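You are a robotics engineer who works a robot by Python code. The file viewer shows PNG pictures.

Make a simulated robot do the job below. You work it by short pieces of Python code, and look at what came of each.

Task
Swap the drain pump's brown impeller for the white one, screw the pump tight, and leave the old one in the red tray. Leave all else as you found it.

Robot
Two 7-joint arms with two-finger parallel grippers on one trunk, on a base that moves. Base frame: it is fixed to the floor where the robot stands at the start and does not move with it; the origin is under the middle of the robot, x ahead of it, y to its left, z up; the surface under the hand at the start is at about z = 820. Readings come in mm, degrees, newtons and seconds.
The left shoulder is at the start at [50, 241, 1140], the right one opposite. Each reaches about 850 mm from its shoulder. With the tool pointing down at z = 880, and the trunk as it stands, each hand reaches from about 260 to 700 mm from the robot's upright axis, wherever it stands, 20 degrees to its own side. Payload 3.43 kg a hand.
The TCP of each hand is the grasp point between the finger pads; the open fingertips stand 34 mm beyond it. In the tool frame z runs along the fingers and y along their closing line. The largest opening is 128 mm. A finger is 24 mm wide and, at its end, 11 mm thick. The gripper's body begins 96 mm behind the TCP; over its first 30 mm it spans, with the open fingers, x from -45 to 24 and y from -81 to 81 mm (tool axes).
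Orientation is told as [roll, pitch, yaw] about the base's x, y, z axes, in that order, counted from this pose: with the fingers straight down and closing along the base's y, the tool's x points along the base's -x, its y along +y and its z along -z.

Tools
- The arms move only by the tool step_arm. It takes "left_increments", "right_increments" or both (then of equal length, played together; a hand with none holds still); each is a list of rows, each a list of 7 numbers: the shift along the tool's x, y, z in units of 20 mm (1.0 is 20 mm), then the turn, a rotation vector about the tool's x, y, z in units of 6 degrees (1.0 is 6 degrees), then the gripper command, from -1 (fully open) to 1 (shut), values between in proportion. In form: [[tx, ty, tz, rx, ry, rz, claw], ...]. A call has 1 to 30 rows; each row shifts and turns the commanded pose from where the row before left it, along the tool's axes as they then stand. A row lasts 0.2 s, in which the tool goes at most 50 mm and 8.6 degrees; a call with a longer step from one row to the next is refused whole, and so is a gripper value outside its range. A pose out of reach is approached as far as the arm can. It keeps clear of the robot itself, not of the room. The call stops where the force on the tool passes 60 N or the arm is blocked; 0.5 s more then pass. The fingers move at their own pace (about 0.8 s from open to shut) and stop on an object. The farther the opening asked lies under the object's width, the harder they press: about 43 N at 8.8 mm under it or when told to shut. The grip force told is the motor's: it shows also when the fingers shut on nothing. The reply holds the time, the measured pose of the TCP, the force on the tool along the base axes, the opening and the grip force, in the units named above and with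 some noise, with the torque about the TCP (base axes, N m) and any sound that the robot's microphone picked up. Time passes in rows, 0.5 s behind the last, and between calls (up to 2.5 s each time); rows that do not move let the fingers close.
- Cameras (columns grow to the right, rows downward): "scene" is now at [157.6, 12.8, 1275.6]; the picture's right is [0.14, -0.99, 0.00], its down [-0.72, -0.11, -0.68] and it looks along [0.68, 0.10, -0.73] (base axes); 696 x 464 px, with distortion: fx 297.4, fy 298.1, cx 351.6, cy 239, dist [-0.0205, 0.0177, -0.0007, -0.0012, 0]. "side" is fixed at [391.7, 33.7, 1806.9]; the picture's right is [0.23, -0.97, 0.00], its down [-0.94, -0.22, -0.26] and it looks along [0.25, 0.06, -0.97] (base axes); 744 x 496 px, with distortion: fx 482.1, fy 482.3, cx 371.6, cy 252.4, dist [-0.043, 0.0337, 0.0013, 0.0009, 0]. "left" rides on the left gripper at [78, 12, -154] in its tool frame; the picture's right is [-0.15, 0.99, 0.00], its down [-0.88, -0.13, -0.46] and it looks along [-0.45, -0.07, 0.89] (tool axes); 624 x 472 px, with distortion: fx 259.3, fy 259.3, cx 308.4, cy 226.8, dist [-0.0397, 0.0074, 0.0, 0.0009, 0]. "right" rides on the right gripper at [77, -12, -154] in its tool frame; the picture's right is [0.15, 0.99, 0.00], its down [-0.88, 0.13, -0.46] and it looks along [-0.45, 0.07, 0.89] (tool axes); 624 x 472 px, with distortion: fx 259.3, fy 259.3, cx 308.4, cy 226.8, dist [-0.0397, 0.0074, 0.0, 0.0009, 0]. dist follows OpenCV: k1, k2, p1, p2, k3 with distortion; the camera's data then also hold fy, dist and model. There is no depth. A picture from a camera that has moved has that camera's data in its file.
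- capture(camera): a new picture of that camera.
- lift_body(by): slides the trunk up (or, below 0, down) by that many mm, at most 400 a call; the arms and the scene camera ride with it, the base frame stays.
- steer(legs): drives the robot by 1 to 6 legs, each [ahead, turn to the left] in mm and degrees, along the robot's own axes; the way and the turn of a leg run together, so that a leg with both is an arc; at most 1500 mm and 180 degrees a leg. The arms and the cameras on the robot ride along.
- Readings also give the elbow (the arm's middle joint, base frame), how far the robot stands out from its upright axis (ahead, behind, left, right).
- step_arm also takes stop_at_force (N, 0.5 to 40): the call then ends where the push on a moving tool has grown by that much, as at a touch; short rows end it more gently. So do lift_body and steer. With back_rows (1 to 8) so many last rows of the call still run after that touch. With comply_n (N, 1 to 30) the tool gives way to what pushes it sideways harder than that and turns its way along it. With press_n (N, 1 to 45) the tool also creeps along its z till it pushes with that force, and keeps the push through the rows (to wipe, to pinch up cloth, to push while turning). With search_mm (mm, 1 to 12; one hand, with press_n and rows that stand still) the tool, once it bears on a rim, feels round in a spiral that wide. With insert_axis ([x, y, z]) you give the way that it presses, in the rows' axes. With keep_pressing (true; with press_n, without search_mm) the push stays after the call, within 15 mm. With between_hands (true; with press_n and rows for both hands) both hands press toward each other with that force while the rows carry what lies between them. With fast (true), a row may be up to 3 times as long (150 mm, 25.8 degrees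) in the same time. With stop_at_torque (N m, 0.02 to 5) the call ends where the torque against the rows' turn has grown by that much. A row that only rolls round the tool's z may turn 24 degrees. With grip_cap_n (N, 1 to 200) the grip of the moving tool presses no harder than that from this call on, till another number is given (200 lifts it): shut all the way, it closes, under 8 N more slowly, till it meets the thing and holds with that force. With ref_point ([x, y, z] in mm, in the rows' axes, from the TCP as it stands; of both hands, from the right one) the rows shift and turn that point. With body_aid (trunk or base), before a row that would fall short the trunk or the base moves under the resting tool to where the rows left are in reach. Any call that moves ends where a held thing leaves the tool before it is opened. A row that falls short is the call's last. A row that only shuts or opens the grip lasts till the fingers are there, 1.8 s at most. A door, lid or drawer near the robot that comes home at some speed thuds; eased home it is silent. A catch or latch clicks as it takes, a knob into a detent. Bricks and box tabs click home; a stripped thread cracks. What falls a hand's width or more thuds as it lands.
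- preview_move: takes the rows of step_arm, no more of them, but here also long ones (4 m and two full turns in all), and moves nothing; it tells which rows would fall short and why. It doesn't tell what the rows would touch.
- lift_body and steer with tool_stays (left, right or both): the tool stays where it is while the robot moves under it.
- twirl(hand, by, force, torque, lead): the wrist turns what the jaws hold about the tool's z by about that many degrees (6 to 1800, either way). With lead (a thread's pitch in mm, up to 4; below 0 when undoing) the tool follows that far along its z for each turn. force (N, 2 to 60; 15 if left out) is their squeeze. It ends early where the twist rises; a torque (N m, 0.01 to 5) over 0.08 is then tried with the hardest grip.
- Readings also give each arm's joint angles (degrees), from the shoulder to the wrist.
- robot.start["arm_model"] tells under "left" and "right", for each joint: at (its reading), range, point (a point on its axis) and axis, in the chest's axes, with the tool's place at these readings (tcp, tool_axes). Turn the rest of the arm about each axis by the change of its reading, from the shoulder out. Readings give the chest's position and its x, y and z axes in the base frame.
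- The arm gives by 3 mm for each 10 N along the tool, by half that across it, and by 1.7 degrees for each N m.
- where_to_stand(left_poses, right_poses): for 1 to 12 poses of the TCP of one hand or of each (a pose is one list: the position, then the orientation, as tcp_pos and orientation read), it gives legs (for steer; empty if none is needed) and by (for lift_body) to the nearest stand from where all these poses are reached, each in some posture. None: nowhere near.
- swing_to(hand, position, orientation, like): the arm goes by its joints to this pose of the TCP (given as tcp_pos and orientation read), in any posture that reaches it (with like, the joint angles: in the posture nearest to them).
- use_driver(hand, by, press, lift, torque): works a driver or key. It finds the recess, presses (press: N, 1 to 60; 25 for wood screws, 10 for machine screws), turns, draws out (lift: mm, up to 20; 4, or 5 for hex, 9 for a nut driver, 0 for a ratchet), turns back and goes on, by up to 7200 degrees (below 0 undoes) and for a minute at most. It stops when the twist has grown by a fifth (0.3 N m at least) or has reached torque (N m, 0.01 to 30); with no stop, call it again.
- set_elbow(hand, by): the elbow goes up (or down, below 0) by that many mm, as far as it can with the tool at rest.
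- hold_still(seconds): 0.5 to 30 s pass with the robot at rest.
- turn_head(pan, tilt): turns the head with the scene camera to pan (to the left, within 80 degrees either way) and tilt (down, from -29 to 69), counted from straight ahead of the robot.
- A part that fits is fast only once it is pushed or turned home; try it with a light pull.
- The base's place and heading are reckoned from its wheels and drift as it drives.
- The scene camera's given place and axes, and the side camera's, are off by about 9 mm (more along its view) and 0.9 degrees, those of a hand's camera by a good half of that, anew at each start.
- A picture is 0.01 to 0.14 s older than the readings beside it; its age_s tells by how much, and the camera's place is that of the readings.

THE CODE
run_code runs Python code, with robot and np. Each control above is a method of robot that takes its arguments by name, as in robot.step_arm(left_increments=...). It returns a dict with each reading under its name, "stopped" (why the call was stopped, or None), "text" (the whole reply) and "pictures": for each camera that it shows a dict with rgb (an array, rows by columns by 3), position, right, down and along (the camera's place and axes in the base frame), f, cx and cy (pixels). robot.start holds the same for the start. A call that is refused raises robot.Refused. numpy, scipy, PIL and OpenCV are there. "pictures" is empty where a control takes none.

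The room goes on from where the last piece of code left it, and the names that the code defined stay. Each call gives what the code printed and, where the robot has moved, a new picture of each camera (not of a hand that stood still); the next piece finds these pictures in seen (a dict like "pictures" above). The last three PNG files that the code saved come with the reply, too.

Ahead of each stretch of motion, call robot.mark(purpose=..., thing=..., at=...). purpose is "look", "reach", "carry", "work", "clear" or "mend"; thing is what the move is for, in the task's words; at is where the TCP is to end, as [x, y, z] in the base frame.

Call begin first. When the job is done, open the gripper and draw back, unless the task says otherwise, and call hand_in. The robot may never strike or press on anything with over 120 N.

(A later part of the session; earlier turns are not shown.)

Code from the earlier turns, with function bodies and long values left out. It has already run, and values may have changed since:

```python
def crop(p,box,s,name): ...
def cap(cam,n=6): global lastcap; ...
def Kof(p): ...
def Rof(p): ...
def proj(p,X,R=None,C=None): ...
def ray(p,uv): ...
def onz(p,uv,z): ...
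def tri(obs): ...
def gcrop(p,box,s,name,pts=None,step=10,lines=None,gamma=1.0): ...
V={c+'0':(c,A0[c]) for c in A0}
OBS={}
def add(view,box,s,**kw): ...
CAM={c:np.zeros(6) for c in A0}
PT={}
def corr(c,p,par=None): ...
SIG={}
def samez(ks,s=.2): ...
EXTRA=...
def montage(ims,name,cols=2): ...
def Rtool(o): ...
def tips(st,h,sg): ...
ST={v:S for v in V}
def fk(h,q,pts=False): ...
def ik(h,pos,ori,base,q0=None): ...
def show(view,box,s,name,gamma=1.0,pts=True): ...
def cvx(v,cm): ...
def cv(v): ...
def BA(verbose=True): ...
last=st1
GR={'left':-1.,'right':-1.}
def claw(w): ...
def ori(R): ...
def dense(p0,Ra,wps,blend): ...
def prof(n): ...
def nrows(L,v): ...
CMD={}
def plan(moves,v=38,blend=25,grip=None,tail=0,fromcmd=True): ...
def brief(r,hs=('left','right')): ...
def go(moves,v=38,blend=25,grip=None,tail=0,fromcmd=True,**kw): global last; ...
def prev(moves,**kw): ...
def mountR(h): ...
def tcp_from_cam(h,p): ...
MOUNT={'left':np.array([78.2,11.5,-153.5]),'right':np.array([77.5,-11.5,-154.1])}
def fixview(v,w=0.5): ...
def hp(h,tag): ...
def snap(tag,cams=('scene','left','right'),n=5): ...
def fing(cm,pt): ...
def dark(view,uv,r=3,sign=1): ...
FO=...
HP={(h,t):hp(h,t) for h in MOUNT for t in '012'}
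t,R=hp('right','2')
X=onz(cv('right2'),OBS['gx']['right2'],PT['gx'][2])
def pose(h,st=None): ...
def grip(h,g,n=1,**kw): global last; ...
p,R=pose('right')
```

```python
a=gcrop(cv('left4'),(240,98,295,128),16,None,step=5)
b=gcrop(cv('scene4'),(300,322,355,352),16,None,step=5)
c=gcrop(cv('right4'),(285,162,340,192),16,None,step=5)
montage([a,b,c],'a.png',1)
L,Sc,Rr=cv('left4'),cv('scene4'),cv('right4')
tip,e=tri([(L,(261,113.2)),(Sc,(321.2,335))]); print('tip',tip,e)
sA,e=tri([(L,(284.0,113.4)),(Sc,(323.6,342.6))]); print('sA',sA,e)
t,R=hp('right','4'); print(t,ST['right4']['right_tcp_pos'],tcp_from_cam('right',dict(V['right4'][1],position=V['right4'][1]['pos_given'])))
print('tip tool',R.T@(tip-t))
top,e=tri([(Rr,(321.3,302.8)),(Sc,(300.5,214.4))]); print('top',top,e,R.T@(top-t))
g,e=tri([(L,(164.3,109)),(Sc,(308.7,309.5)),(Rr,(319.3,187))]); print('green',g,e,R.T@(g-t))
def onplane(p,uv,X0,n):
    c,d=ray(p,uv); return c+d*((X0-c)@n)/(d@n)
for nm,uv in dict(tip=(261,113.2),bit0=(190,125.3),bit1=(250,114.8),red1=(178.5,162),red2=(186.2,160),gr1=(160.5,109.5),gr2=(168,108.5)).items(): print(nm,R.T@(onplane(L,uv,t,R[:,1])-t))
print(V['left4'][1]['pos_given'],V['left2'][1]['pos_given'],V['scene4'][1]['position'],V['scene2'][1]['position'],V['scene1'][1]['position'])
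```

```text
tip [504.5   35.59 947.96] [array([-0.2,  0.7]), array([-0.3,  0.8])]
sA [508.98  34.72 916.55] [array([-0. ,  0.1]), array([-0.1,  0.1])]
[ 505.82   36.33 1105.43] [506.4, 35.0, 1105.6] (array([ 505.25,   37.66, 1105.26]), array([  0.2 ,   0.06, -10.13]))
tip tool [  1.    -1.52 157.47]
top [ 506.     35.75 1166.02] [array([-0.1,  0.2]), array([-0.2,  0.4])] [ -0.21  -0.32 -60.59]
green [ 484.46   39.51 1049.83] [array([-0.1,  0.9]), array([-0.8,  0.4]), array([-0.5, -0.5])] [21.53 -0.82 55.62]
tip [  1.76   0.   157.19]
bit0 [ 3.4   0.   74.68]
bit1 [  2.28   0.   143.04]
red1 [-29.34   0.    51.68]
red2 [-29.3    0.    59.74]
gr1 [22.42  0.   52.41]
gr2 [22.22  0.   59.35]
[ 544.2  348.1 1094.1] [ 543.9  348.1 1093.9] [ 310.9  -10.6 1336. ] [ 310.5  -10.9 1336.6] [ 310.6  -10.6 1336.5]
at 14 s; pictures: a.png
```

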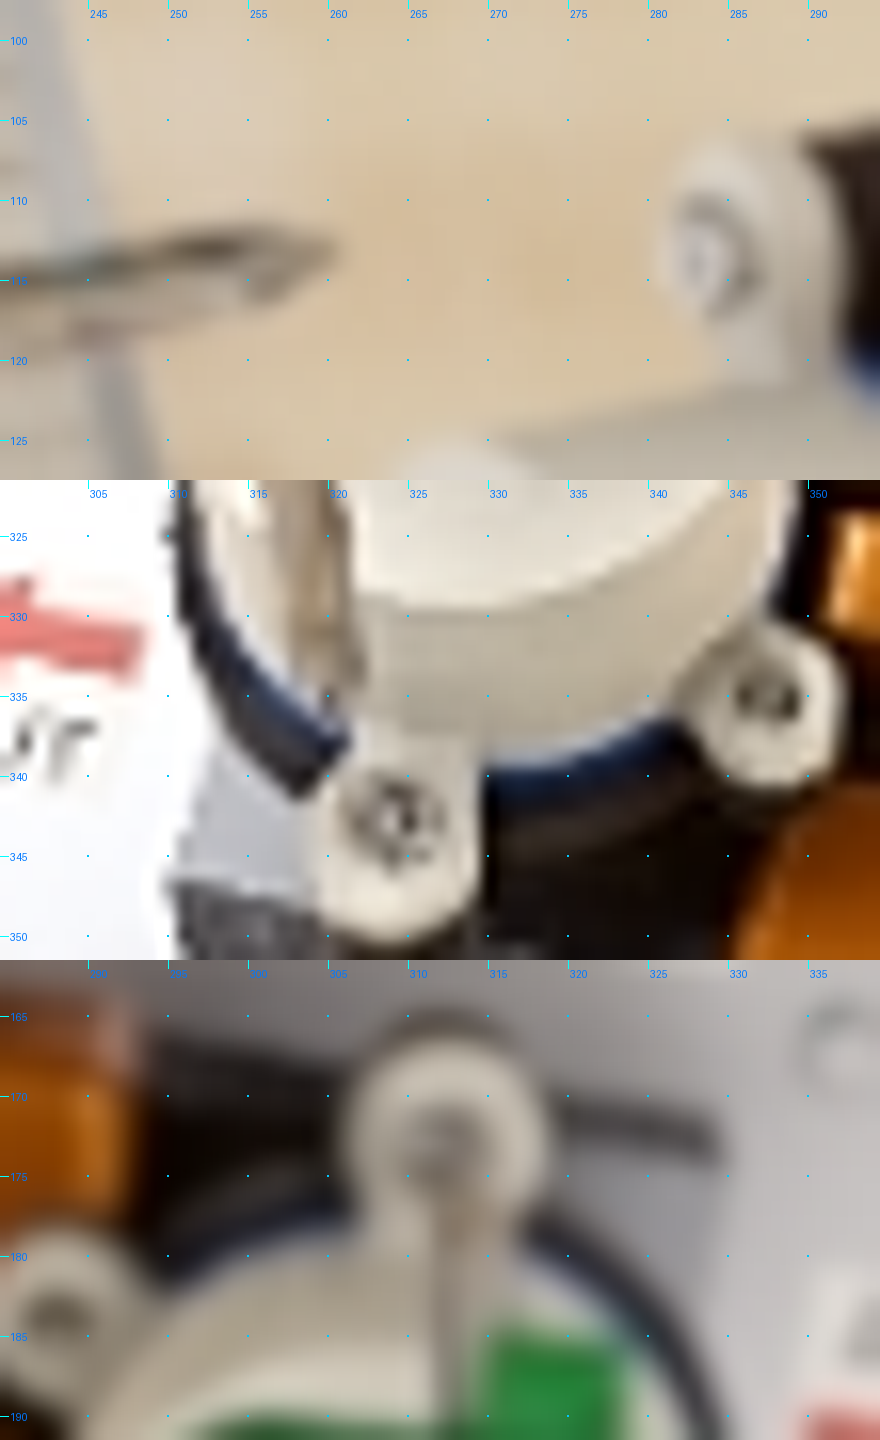

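```python
def pose(h,st=None):
    st=st or last
    p=robot.capture(camera=h)['pictures'][h]
    R=Rof(p)@mountR(h).T; a=p['position']-R@MOUNT[h]; b=np.array(st[h+'_tcp_pos'],float)
    return (.5*(a+b) if np.linalg.norm(a-b)<1.3 else b),R
def fixview(v,w=None):
    c,p=V[v]
    if 'pos_given' not in p: p['pos_given']=np.array(p['position'])
    if c in MOUNT:
        R=Rof(p)@mountR(c).T; b=np.array(ST[v][c+'_tcp_pos'])+R@MOUNT[c]; a=p['pos_given']
        p['position']=.5*(a+b) if np.linalg.norm(a-b)<1.3 else b
for v in V: fixview(v)
TIP=np.array([1.8,-0.2,157.4])
RW=Rtool([0,0,-10])
def tcp_for(tip,R=RW): return np.array(tip,float)-R@TIP
def tipnow():
    p,R=pose('right'); return p+R@TIP
SA=np.array([508.9,34.6,916.6])
print(tipnow(),CMD['right'][0]+CMD['right'][1]@TIP)
OFF=tipnow()-(CMD['right'][0]+CMD['right'][1]@TIP); print(OFF)
robot.mark(purpose="reach",thing="pump's front screw",at=[float(x) for x in tcp_for(SA+[0,0,6])])
go({'right':[(tcp_for(SA+[0,0,6]-OFF),RW)]},v=12,tail=1)
print(tipnow())
def aimview(X,tag='t',name='a.png',cams=('left','scene','right'),extra=None,hw=(28,18),s=14):
    snap(tag,cams); ims=[]
    for c in cams:
        q=cv(c+tag); u,v=np.round(proj(q,X)[0]).astype(int)
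        ims.append(gcrop(q,(u-hw[0],v-hw[1],u+hw[0],v+hw[1]),s,None,step=5,pts=proj(q,[X,tipnow()]+(extra or []))))
    montage(ims,name,1 if len(ims)<3 else 2)
aimview(SA)
```

```text
[504.52  35.7  948.2 ] [504.19  34.62 947.6 ]
[0.33 1.08 0.6 ]
t 15.0 stopped: None chest [152.5, -7.7, 1200.4]
  right [509.6, 32.8, 1080.2] [0.2, 0.0, -10.1] F [0.0, -1.4, -3.0] T [-0.01, 0.01, -0.04] w 41.7 42.9
   right joints allow a turn about the tool's z of [290.0, -90.0]
[507.73  33.66 922.8 ]
at 15 s; pictures: scene, right, side, a.png
```

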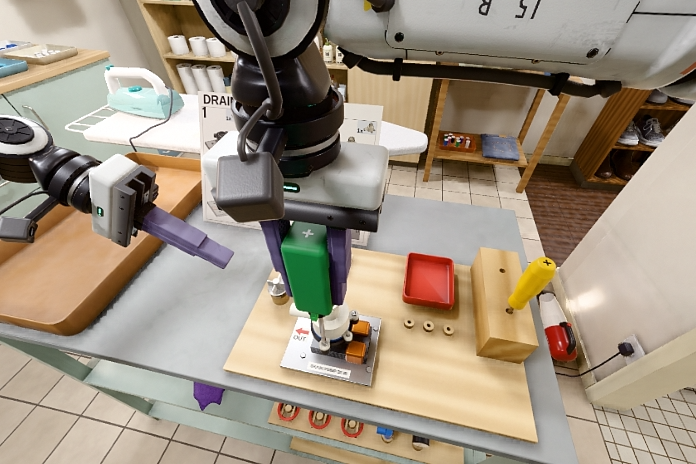

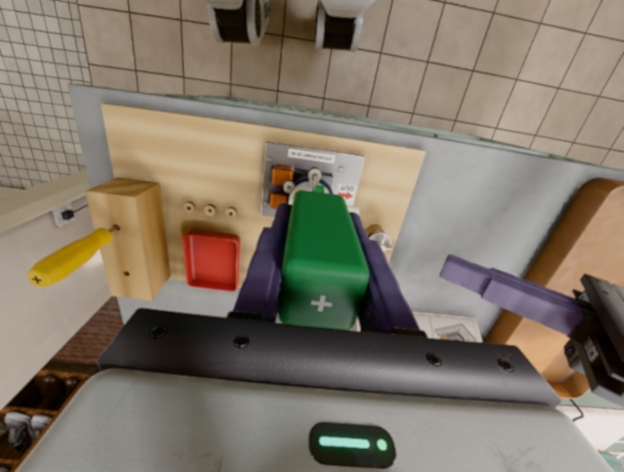

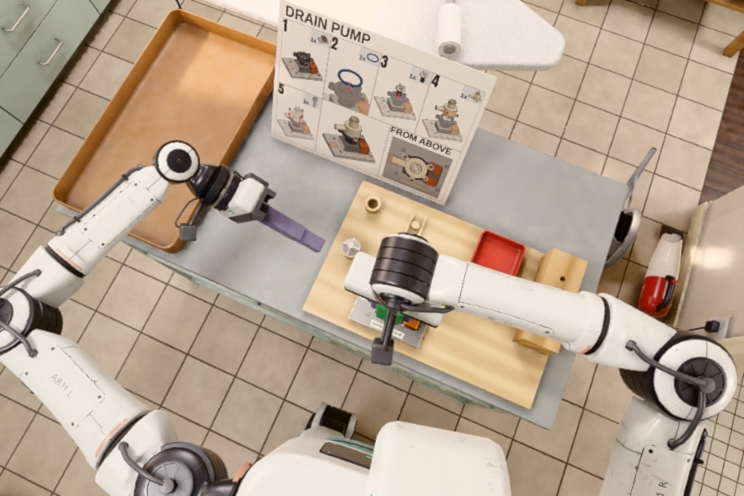

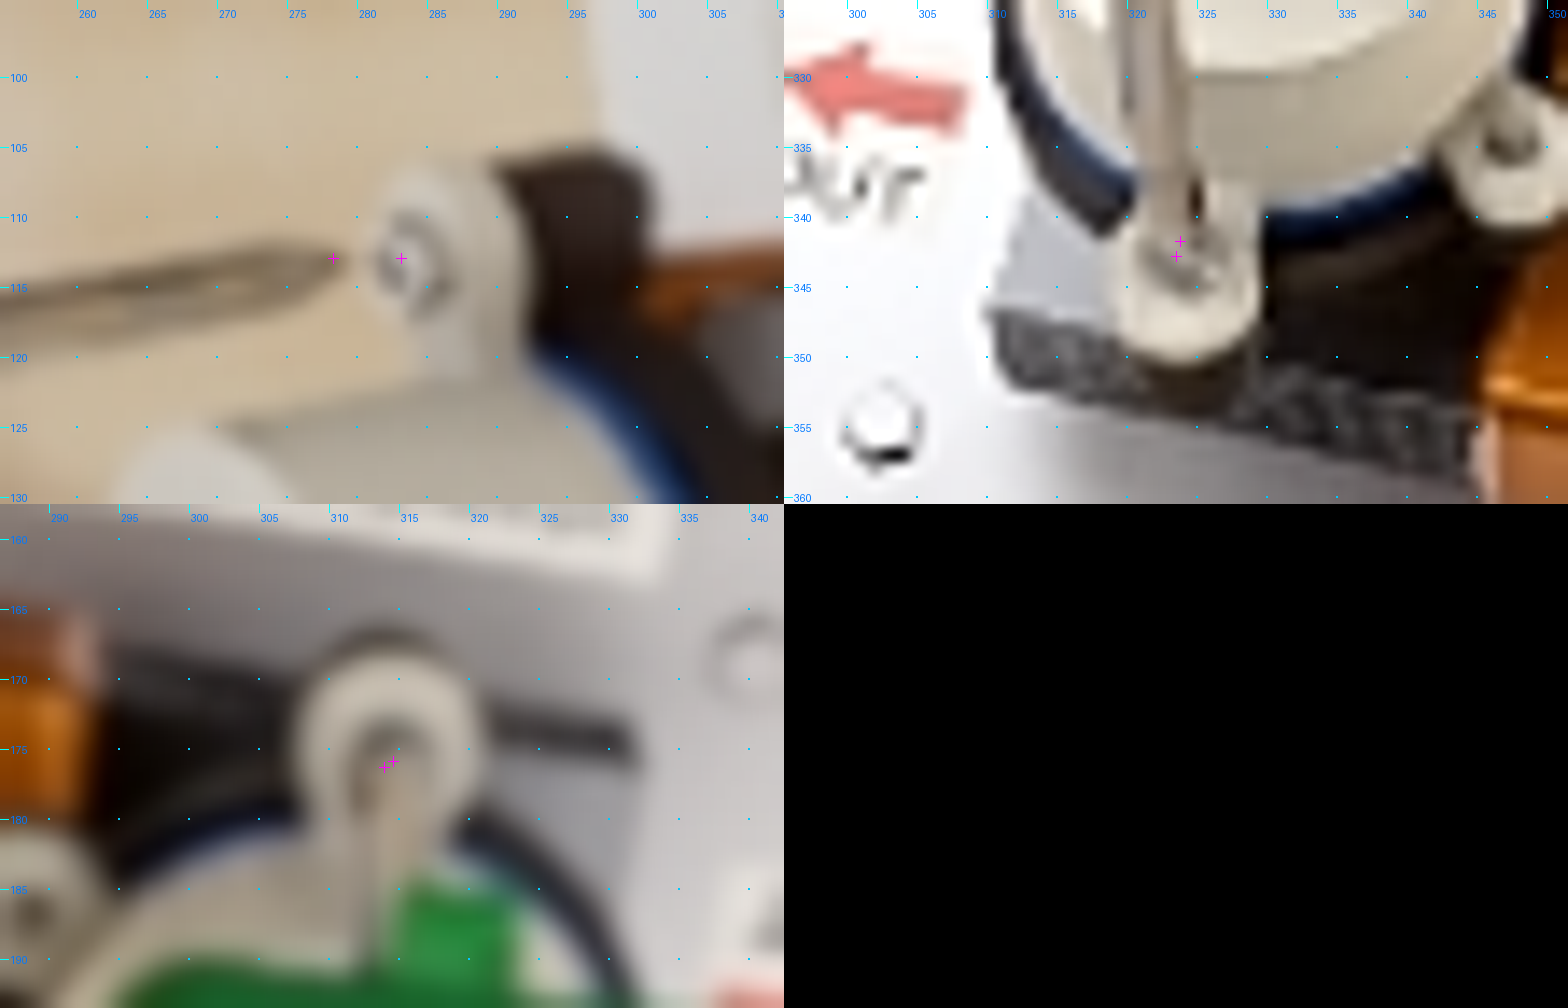

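```python
robot.mark(purpose="work",thing="undo the pump's front screw",at=[float(x) for x in tcp_for(SA)])
def drive(**kw):
    global last
    last=robot.use_driver(hand='right',**kw); CMD.pop('right',None); brief(last,['right']); print('tip',tipnow()); return last
r=drive(by=-3600,press=15,lift=6)
print(r['text'])
aimview(SA)
```

```text
t 32.8 stopped: the twist has grown chest [152.5, -7.6, 1200.4]
  right [510.0, 33.7, 1074.8] [0.2, -0.6, -8.4] F [-0.5, 0.0, -3.3] T [-0.01, -0.03, 0.01] w 41.7 43.0
   heard click
   turned 0.0
tip [510.05  34.3  917.39]
clock: 32.8
left_tcp_pos: [600.1, 205.3, 1014.2]
left_orientation: [-55.1, 0.2, -9.6]
left_force: [-0.1, -0.7, 0.2]
left_ft_torque: [-0.03, -0.02, 0.03]
left_grip_width: 0.0
left_finger_force: 33.3
left_joint angles: [78.2, 74.6, -84.6, 95.0, 141.4, -73.3, 5.0]
left_elbow: [358.0, 509.9, 1182.0]
right_tcp_pos: [510.0, 33.7, 1074.8]
right_orientation: [0.2, -0.6, -8.4]
right_force: [-0.5, 0.0, -3.3]
right_ft_torque: [-0.01, -0.03, 0.01]
right_grip_width: 41.7
right_finger_force: 43.0
right_joint angles: [106.5, 0.5, -86.2, 93.0, -73.9, 92.6, -84.1]
right_elbow: [476.1, -265.5, 1288.8]
trunk travel left (down, up): [-371.0, 30.0]
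robot x, y, heading: [152.1, -6.3, -5.7]
stands out: [476.0, 280.0, 593.0, 293.0]
chest position: [152.5, -7.6, 1200.4]
chest axes: [[0.9948, -0.1022, -0.0002], [0.1022, 0.9948, -0.0001], [0.0002, 0.0, 1.0]]
head pan, tilt: [8.3, 46.8]
heard: click
turned: 0.0
stopped: the twist has grown
at 33 s; pictures: scene, right, side, a.png
```

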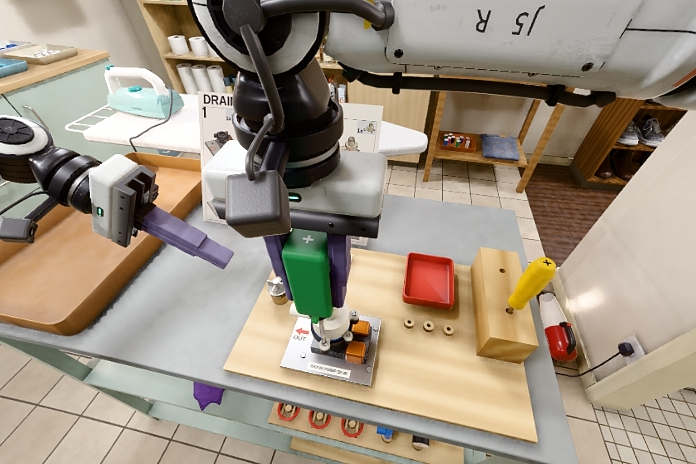

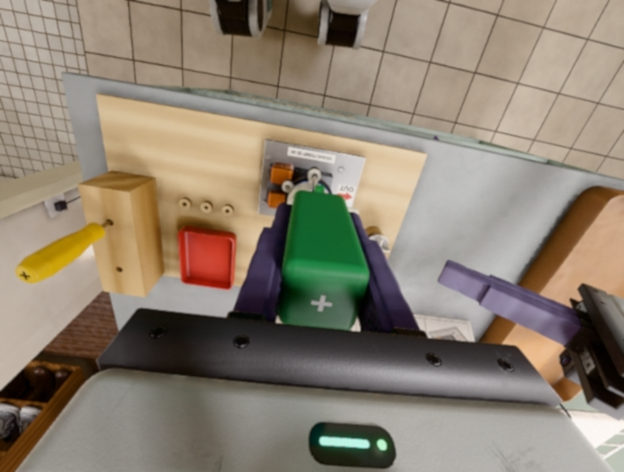

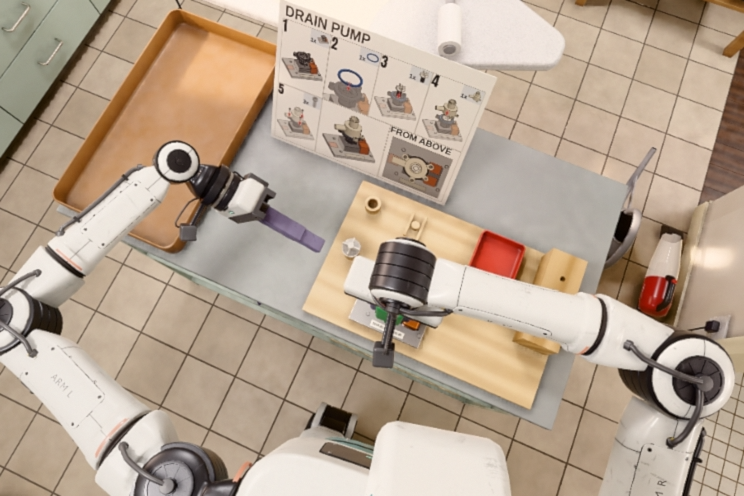

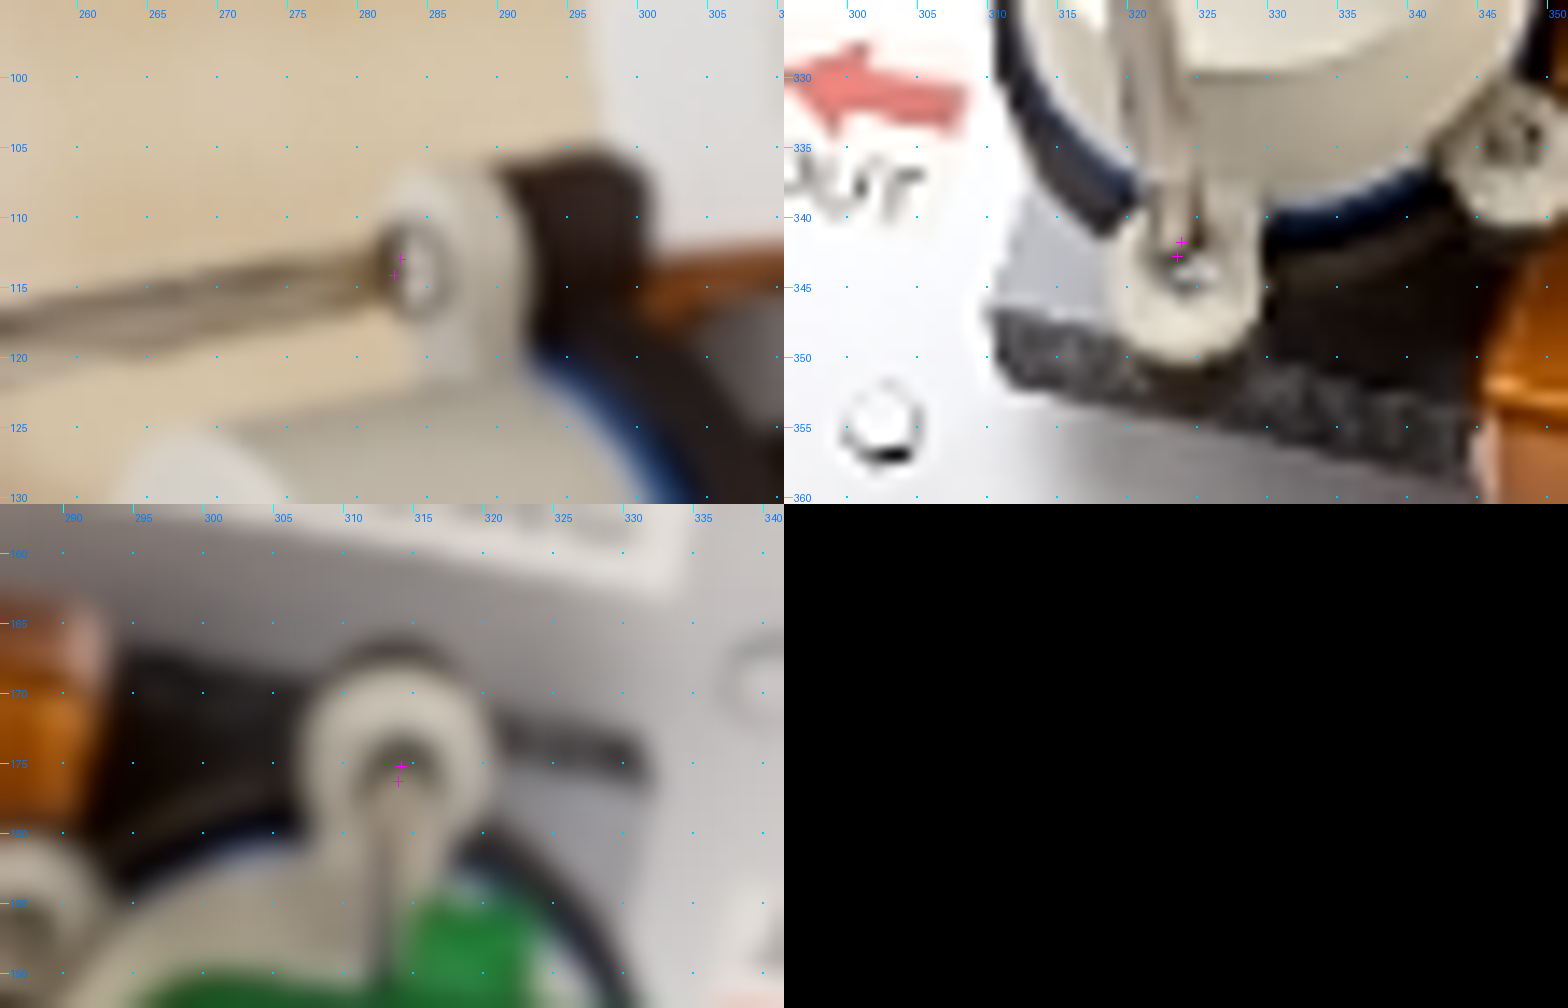

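```python
EX=np.array([np.cos(np.radians(-10)),np.sin(np.radians(-10)),0]); EY=np.array([-EX[1],EX[0],0]); EZ=np.array([0,0,1.])
RL=Rtool([-68,0,-10])
tR=tcp_for(SA+[0,0,9])
red=tR+RW@np.array([-29.5,0,55.7])
pre=red+EX*(12+7)-RL@np.array([0,0,24])
print(pre)
robot.mark(purpose="reach",thing="driver's direction bar, red end",at=[float(x) for x in pre])
go({'right':[(tR,RW)],'left':[(pre+EY*60+EX*4+EZ*3,RL),(pre,RL)]},v=32,tail=1)
snap('5')
gcrop(cv('left5'),(200,100,420,260),5,'a.png'); gcrop(cv('side5'),(300,230,460,350),6,'b.png') if 'side5' in V else None
```

```text
[ 562.33   47.98 1036.29]
t 35.3 stopped: None chest [152.4, -6.5, 1198.7]
  right [509.3, 35.1, 1082.2] [0.2, 0.0, -9.9] F [-0.7, 0.1, -2.9] T [-0.01, 0.0, 0.05] w 41.7 43.1
  left [562.7, 46.2, 1037.8] [-67.9, -0.2, -9.9] F [-0.3, 0.5, -0.5] T [-0.01, -0.01, 0.0] w 0.0 33.1
   left joints allow a turn about the tool's z of [200.0, -170.0]
   right joints allow a turn about the tool's z of [290.0, -90.0]
at 35 s; pictures: scene, right, left, side, a.png
```

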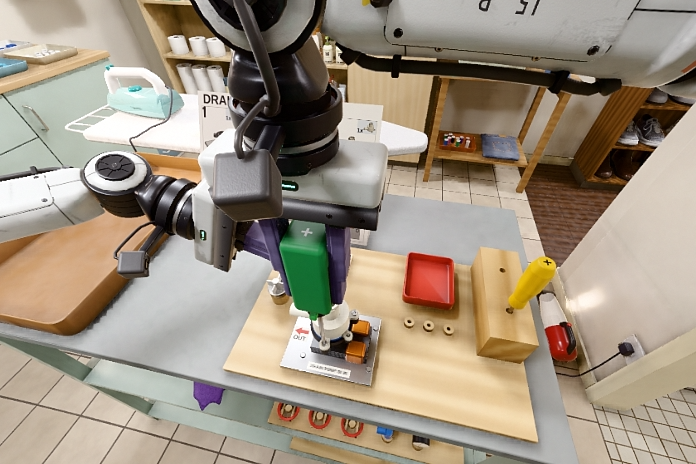

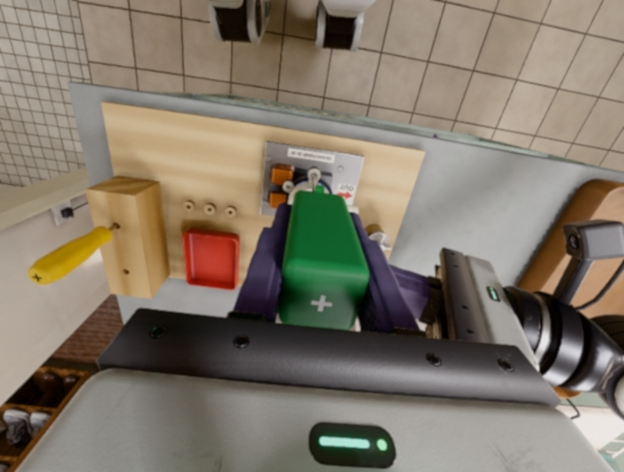

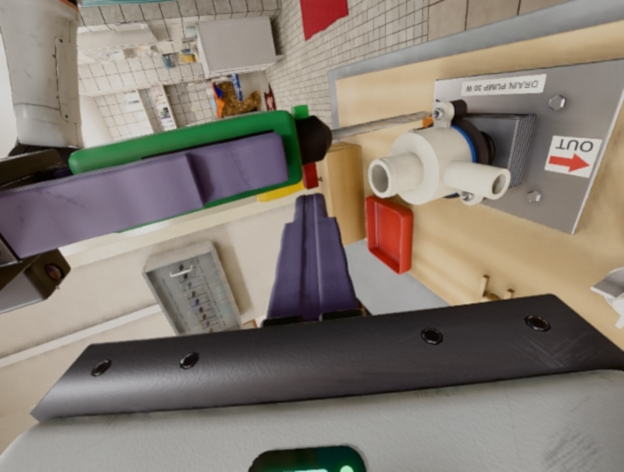

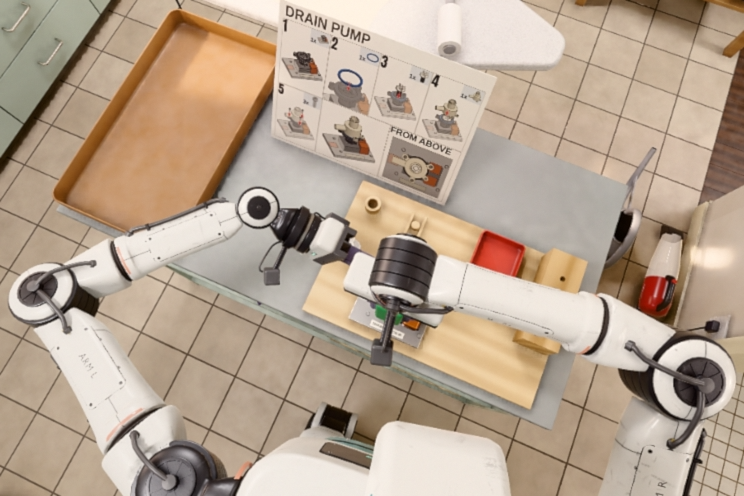

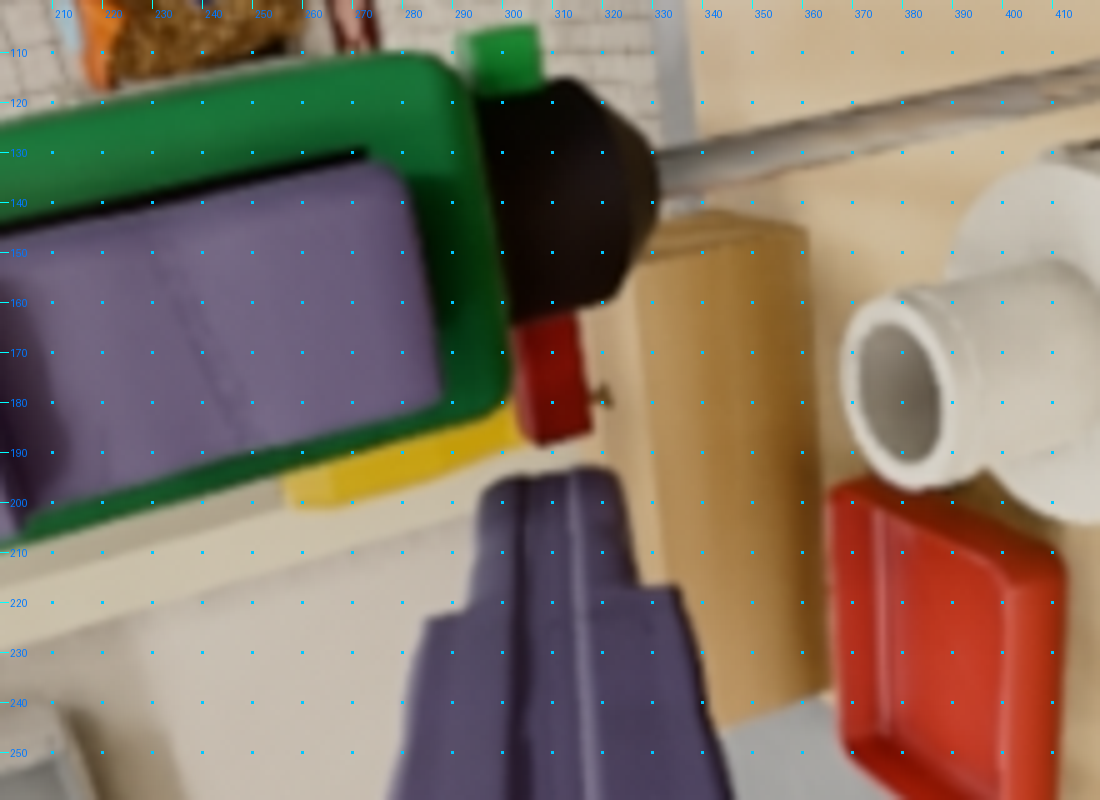

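```python
end=pre-EX*21-EZ*2.5
robot.mark(purpose="work",thing="push the driver's bar to reverse",at=[float(x) for x in end])
go({'left':[(end,RL)]},v=3,stop_at_force=8)
brief(last,['right'])
snap('6',('left','right'))
gcrop(cv('left6'),(200,60,420,240),5,'a.png')
```

```text
t 37.5 stopped: None chest [152.4, -6.5, 1198.7]
  left [543.2, 52.5, 1033.6] [-67.9, -0.4, -9.5] F [3.1, -1.4, -0.6] T [0.02, -0.03, 0.09] w 0.0 33.4
   left joints allow a turn about the tool's z of [200.0, -170.0]
   heard click
t 37.5 stopped: None chest [152.4, -6.5, 1198.7]
  right [508.5, 35.3, 1082.2] [0.3, 0.4, -9.6] F [-3.9, 1.5, -3.1] T [0.06, 0.17, -0.01] w 41.7 43.2
   left joints allow a turn about the tool's z of [200.0, -170.0]
   heard click
at 38 s; pictures: scene, left, side, a.png
```

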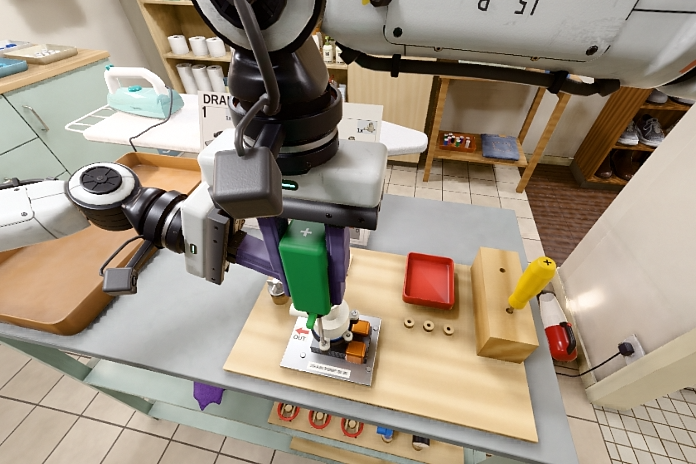

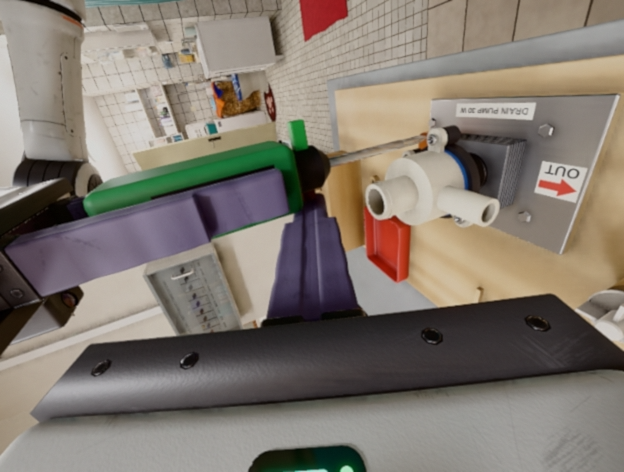

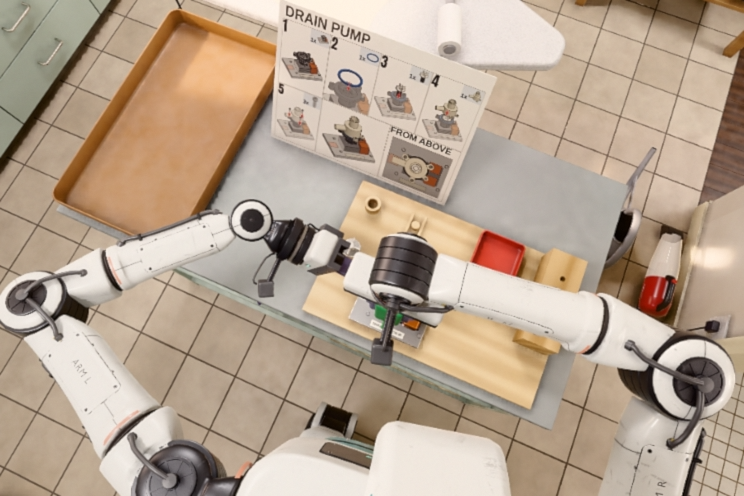

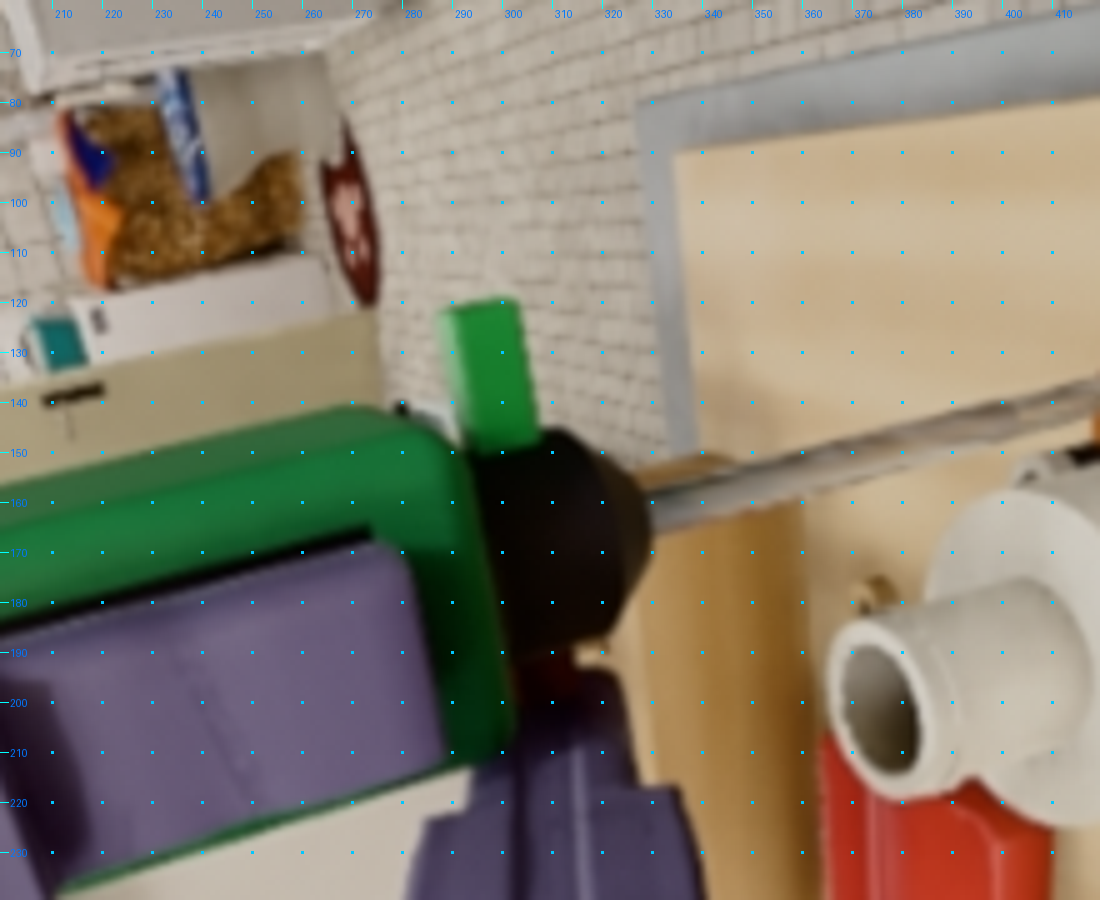

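```python
LPARK=([640,165,1025],[-60,0,-18])
robot.mark(purpose="clear",thing="left hand from the driver's bar",at=LPARK[0])
go({'left':[(end+EX*22+EY*5,RL),LPARK]},v=32,blend=15)
print(tipnow())
aimview(SA)
```

```text
t 39.3 stopped: None chest [152.2, -6.9, 1200.9]
  left [640.6, 166.1, 1026.5] [-60.0, 0.0, -18.1] F [0.1, -0.2, 0.3] T [0.03, -0.04, 0.02] w 0.0 33.6
   left joints allow a turn about the tool's z of [180.0, -180.0]
[509.61  34.79 924.31]
at 39 s; pictures: scene, right, left, side, a.png
```

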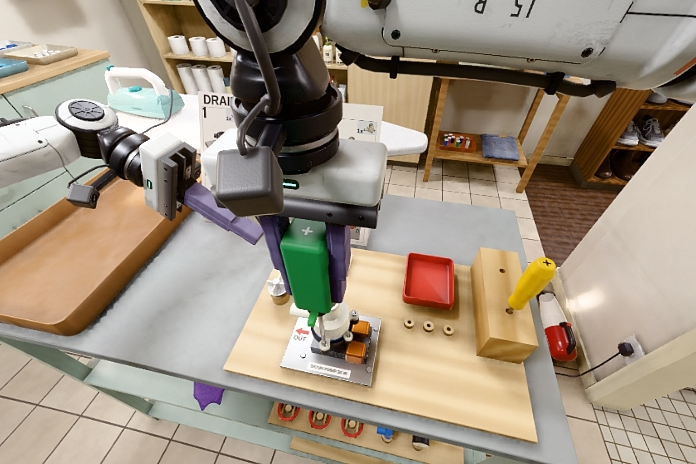

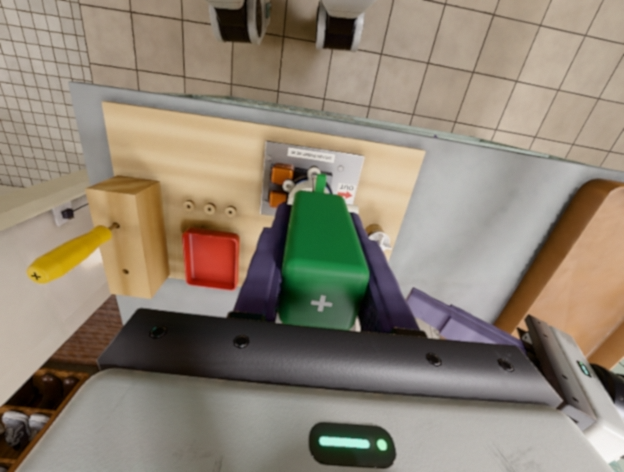

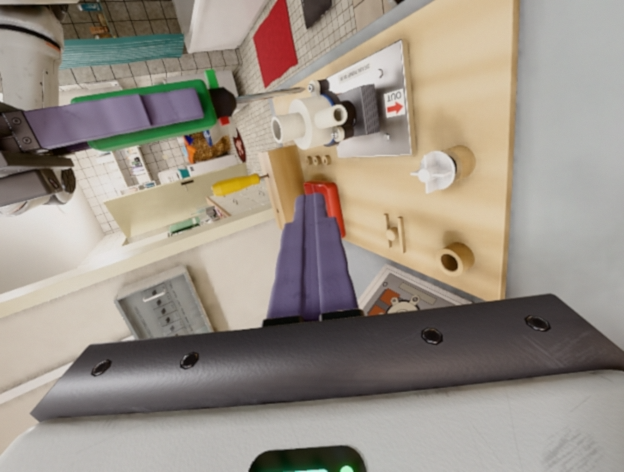

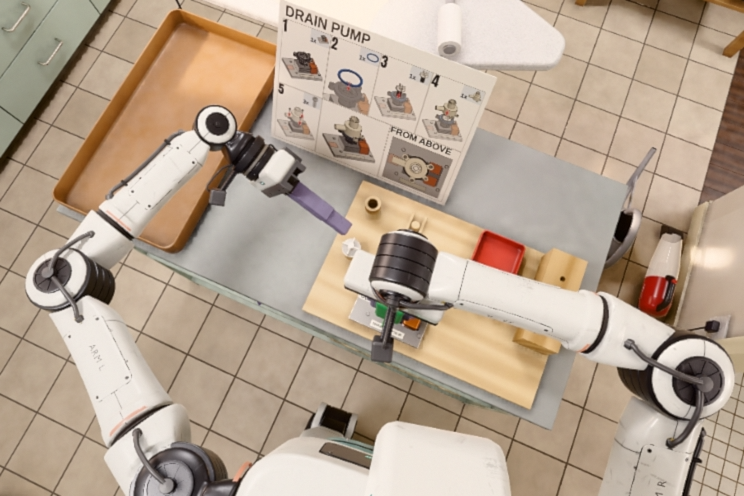

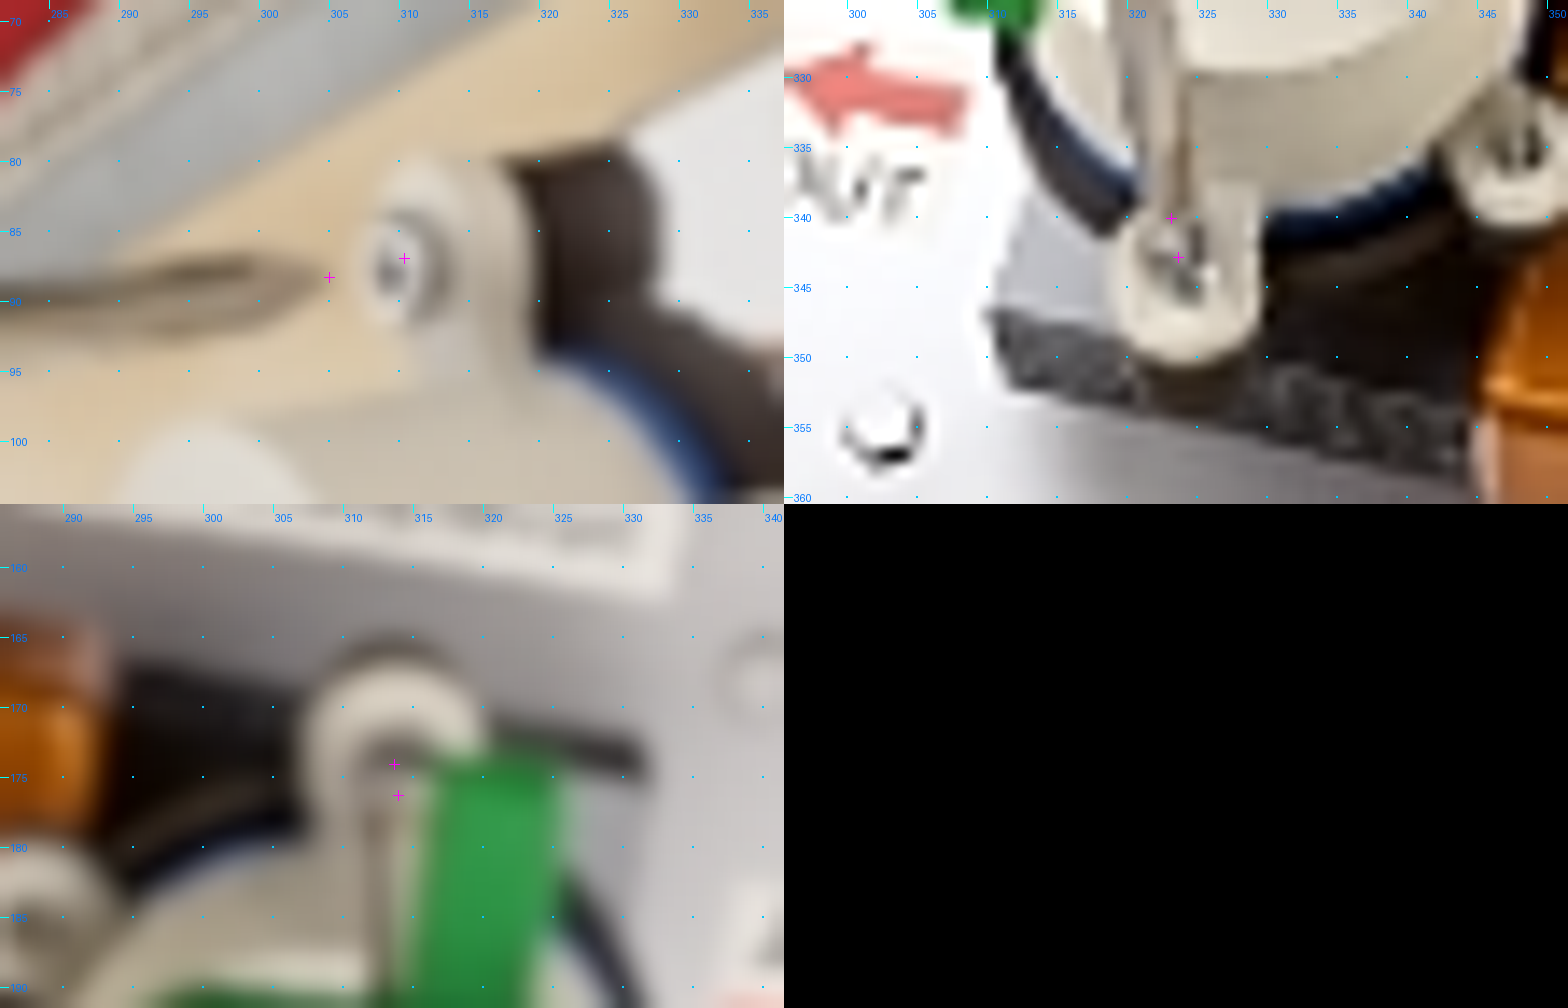

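```python
V['left7']=V['leftt']; ST['left7']=ST['leftt']
robot.mark(purpose="work",thing="undo the pump's front screw",at=[float(x) for x in tcp_for(SA+[0,0,15])])
r=drive(by=-7200,press=15,lift=10)
aimview(SA+[0,0,8])
```

```text
t 62.8 stopped: it comes no further out chest [152.2, -6.9, 1200.9]
  right [508.2, 33.9, 1077.3] [0.5, -0.9, -9.7] F [-0.7, -0.1, -2.9] T [0.0, 0.03, -0.01] w 41.7 43.3
   turned 0.0
tip [509.34  35.03 920.19]
at 63 s; pictures: scene, right, side, a.png
```

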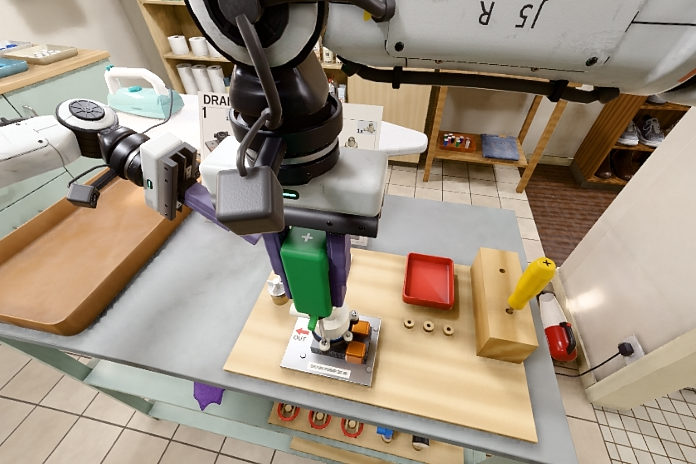

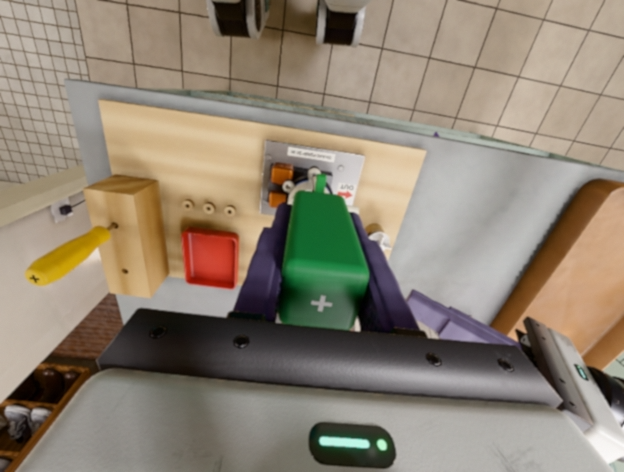

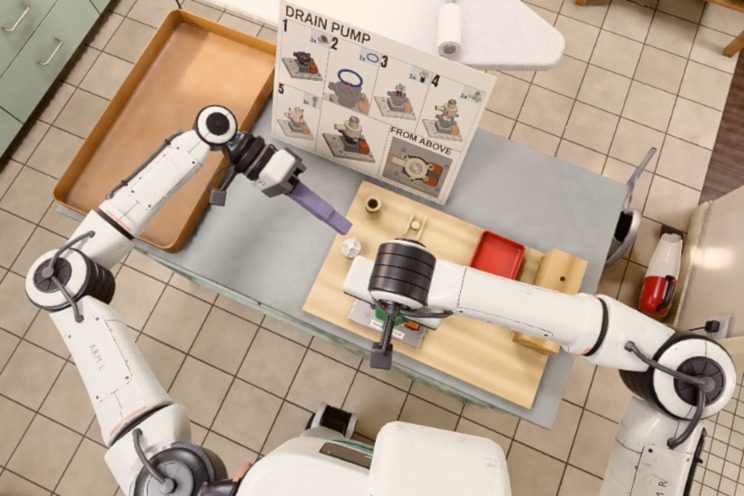

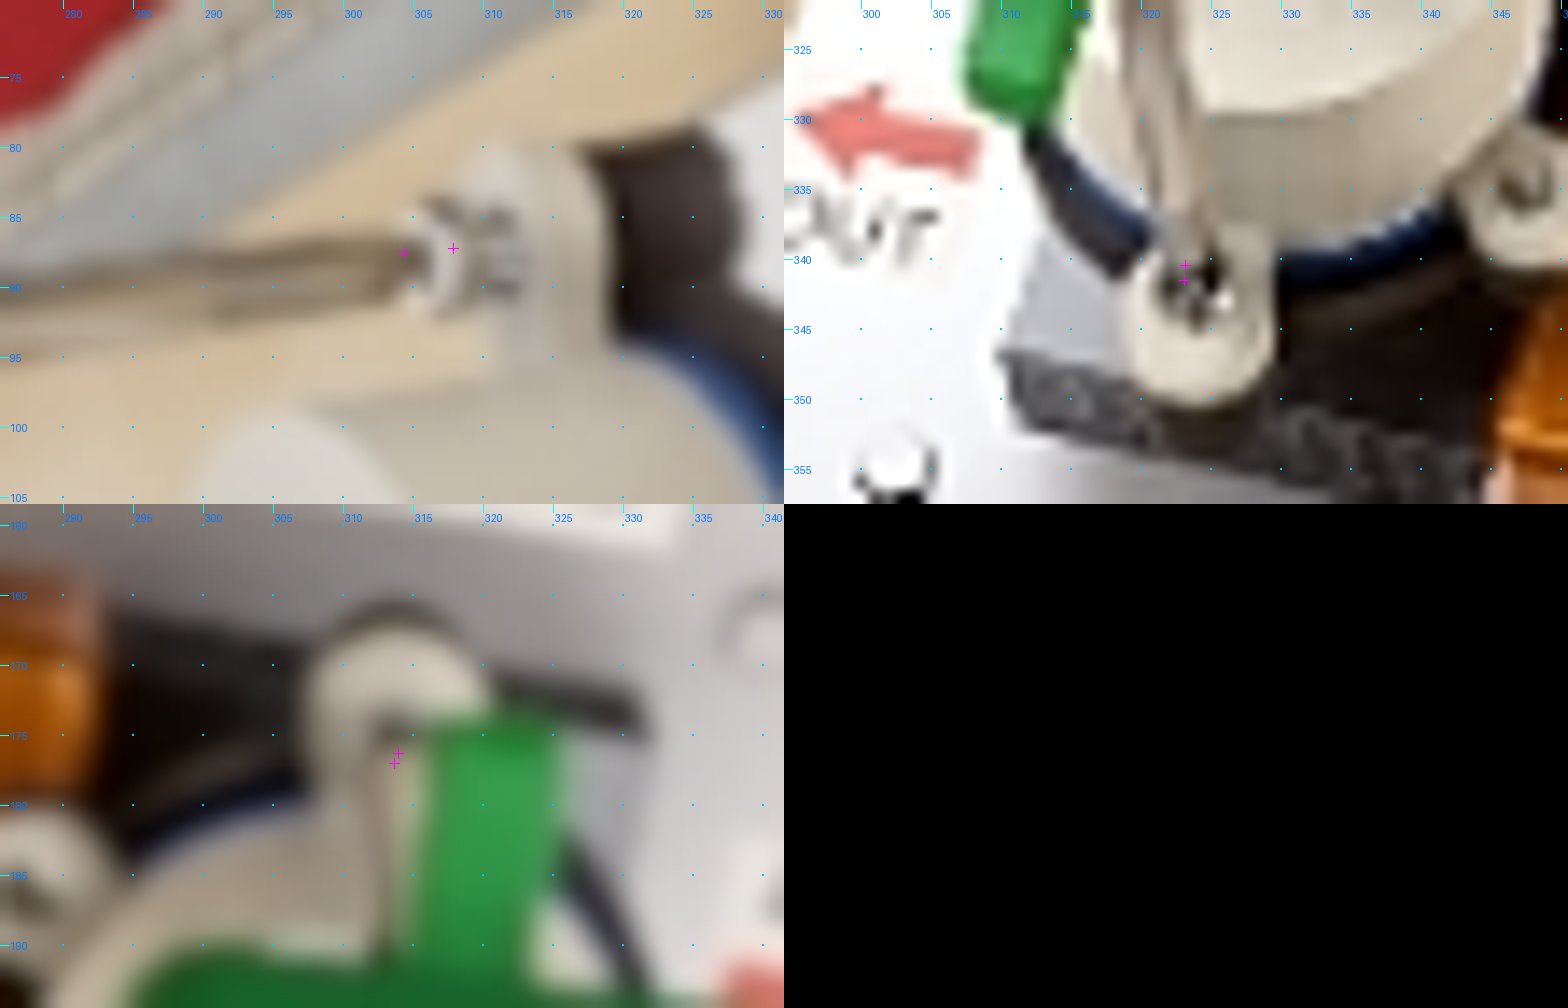

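```python
robot.mark(purpose="work",thing="draw the front screw out on the magnet",at=[float(x) for x in tcp_for(SA+[0,0,23])])
r=drive(by=-360,press=6,lift=20)
aimview(SA+[0,0,12])
```

```text
t 154.4 stopped: the bit has found no recess chest [152.2, -6.9, 1200.9]
  right [506.2, 35.1, 1080.5] [1.1, -0.5, -75.5] F [-1.3, -0.1, -3.3] T [0.03, 0.09, -0.04] w 41.7 42.7
   turned 0.0
tip [508.84  36.22 923.12]
at 154 s; pictures: scene, right, side, a.png
```

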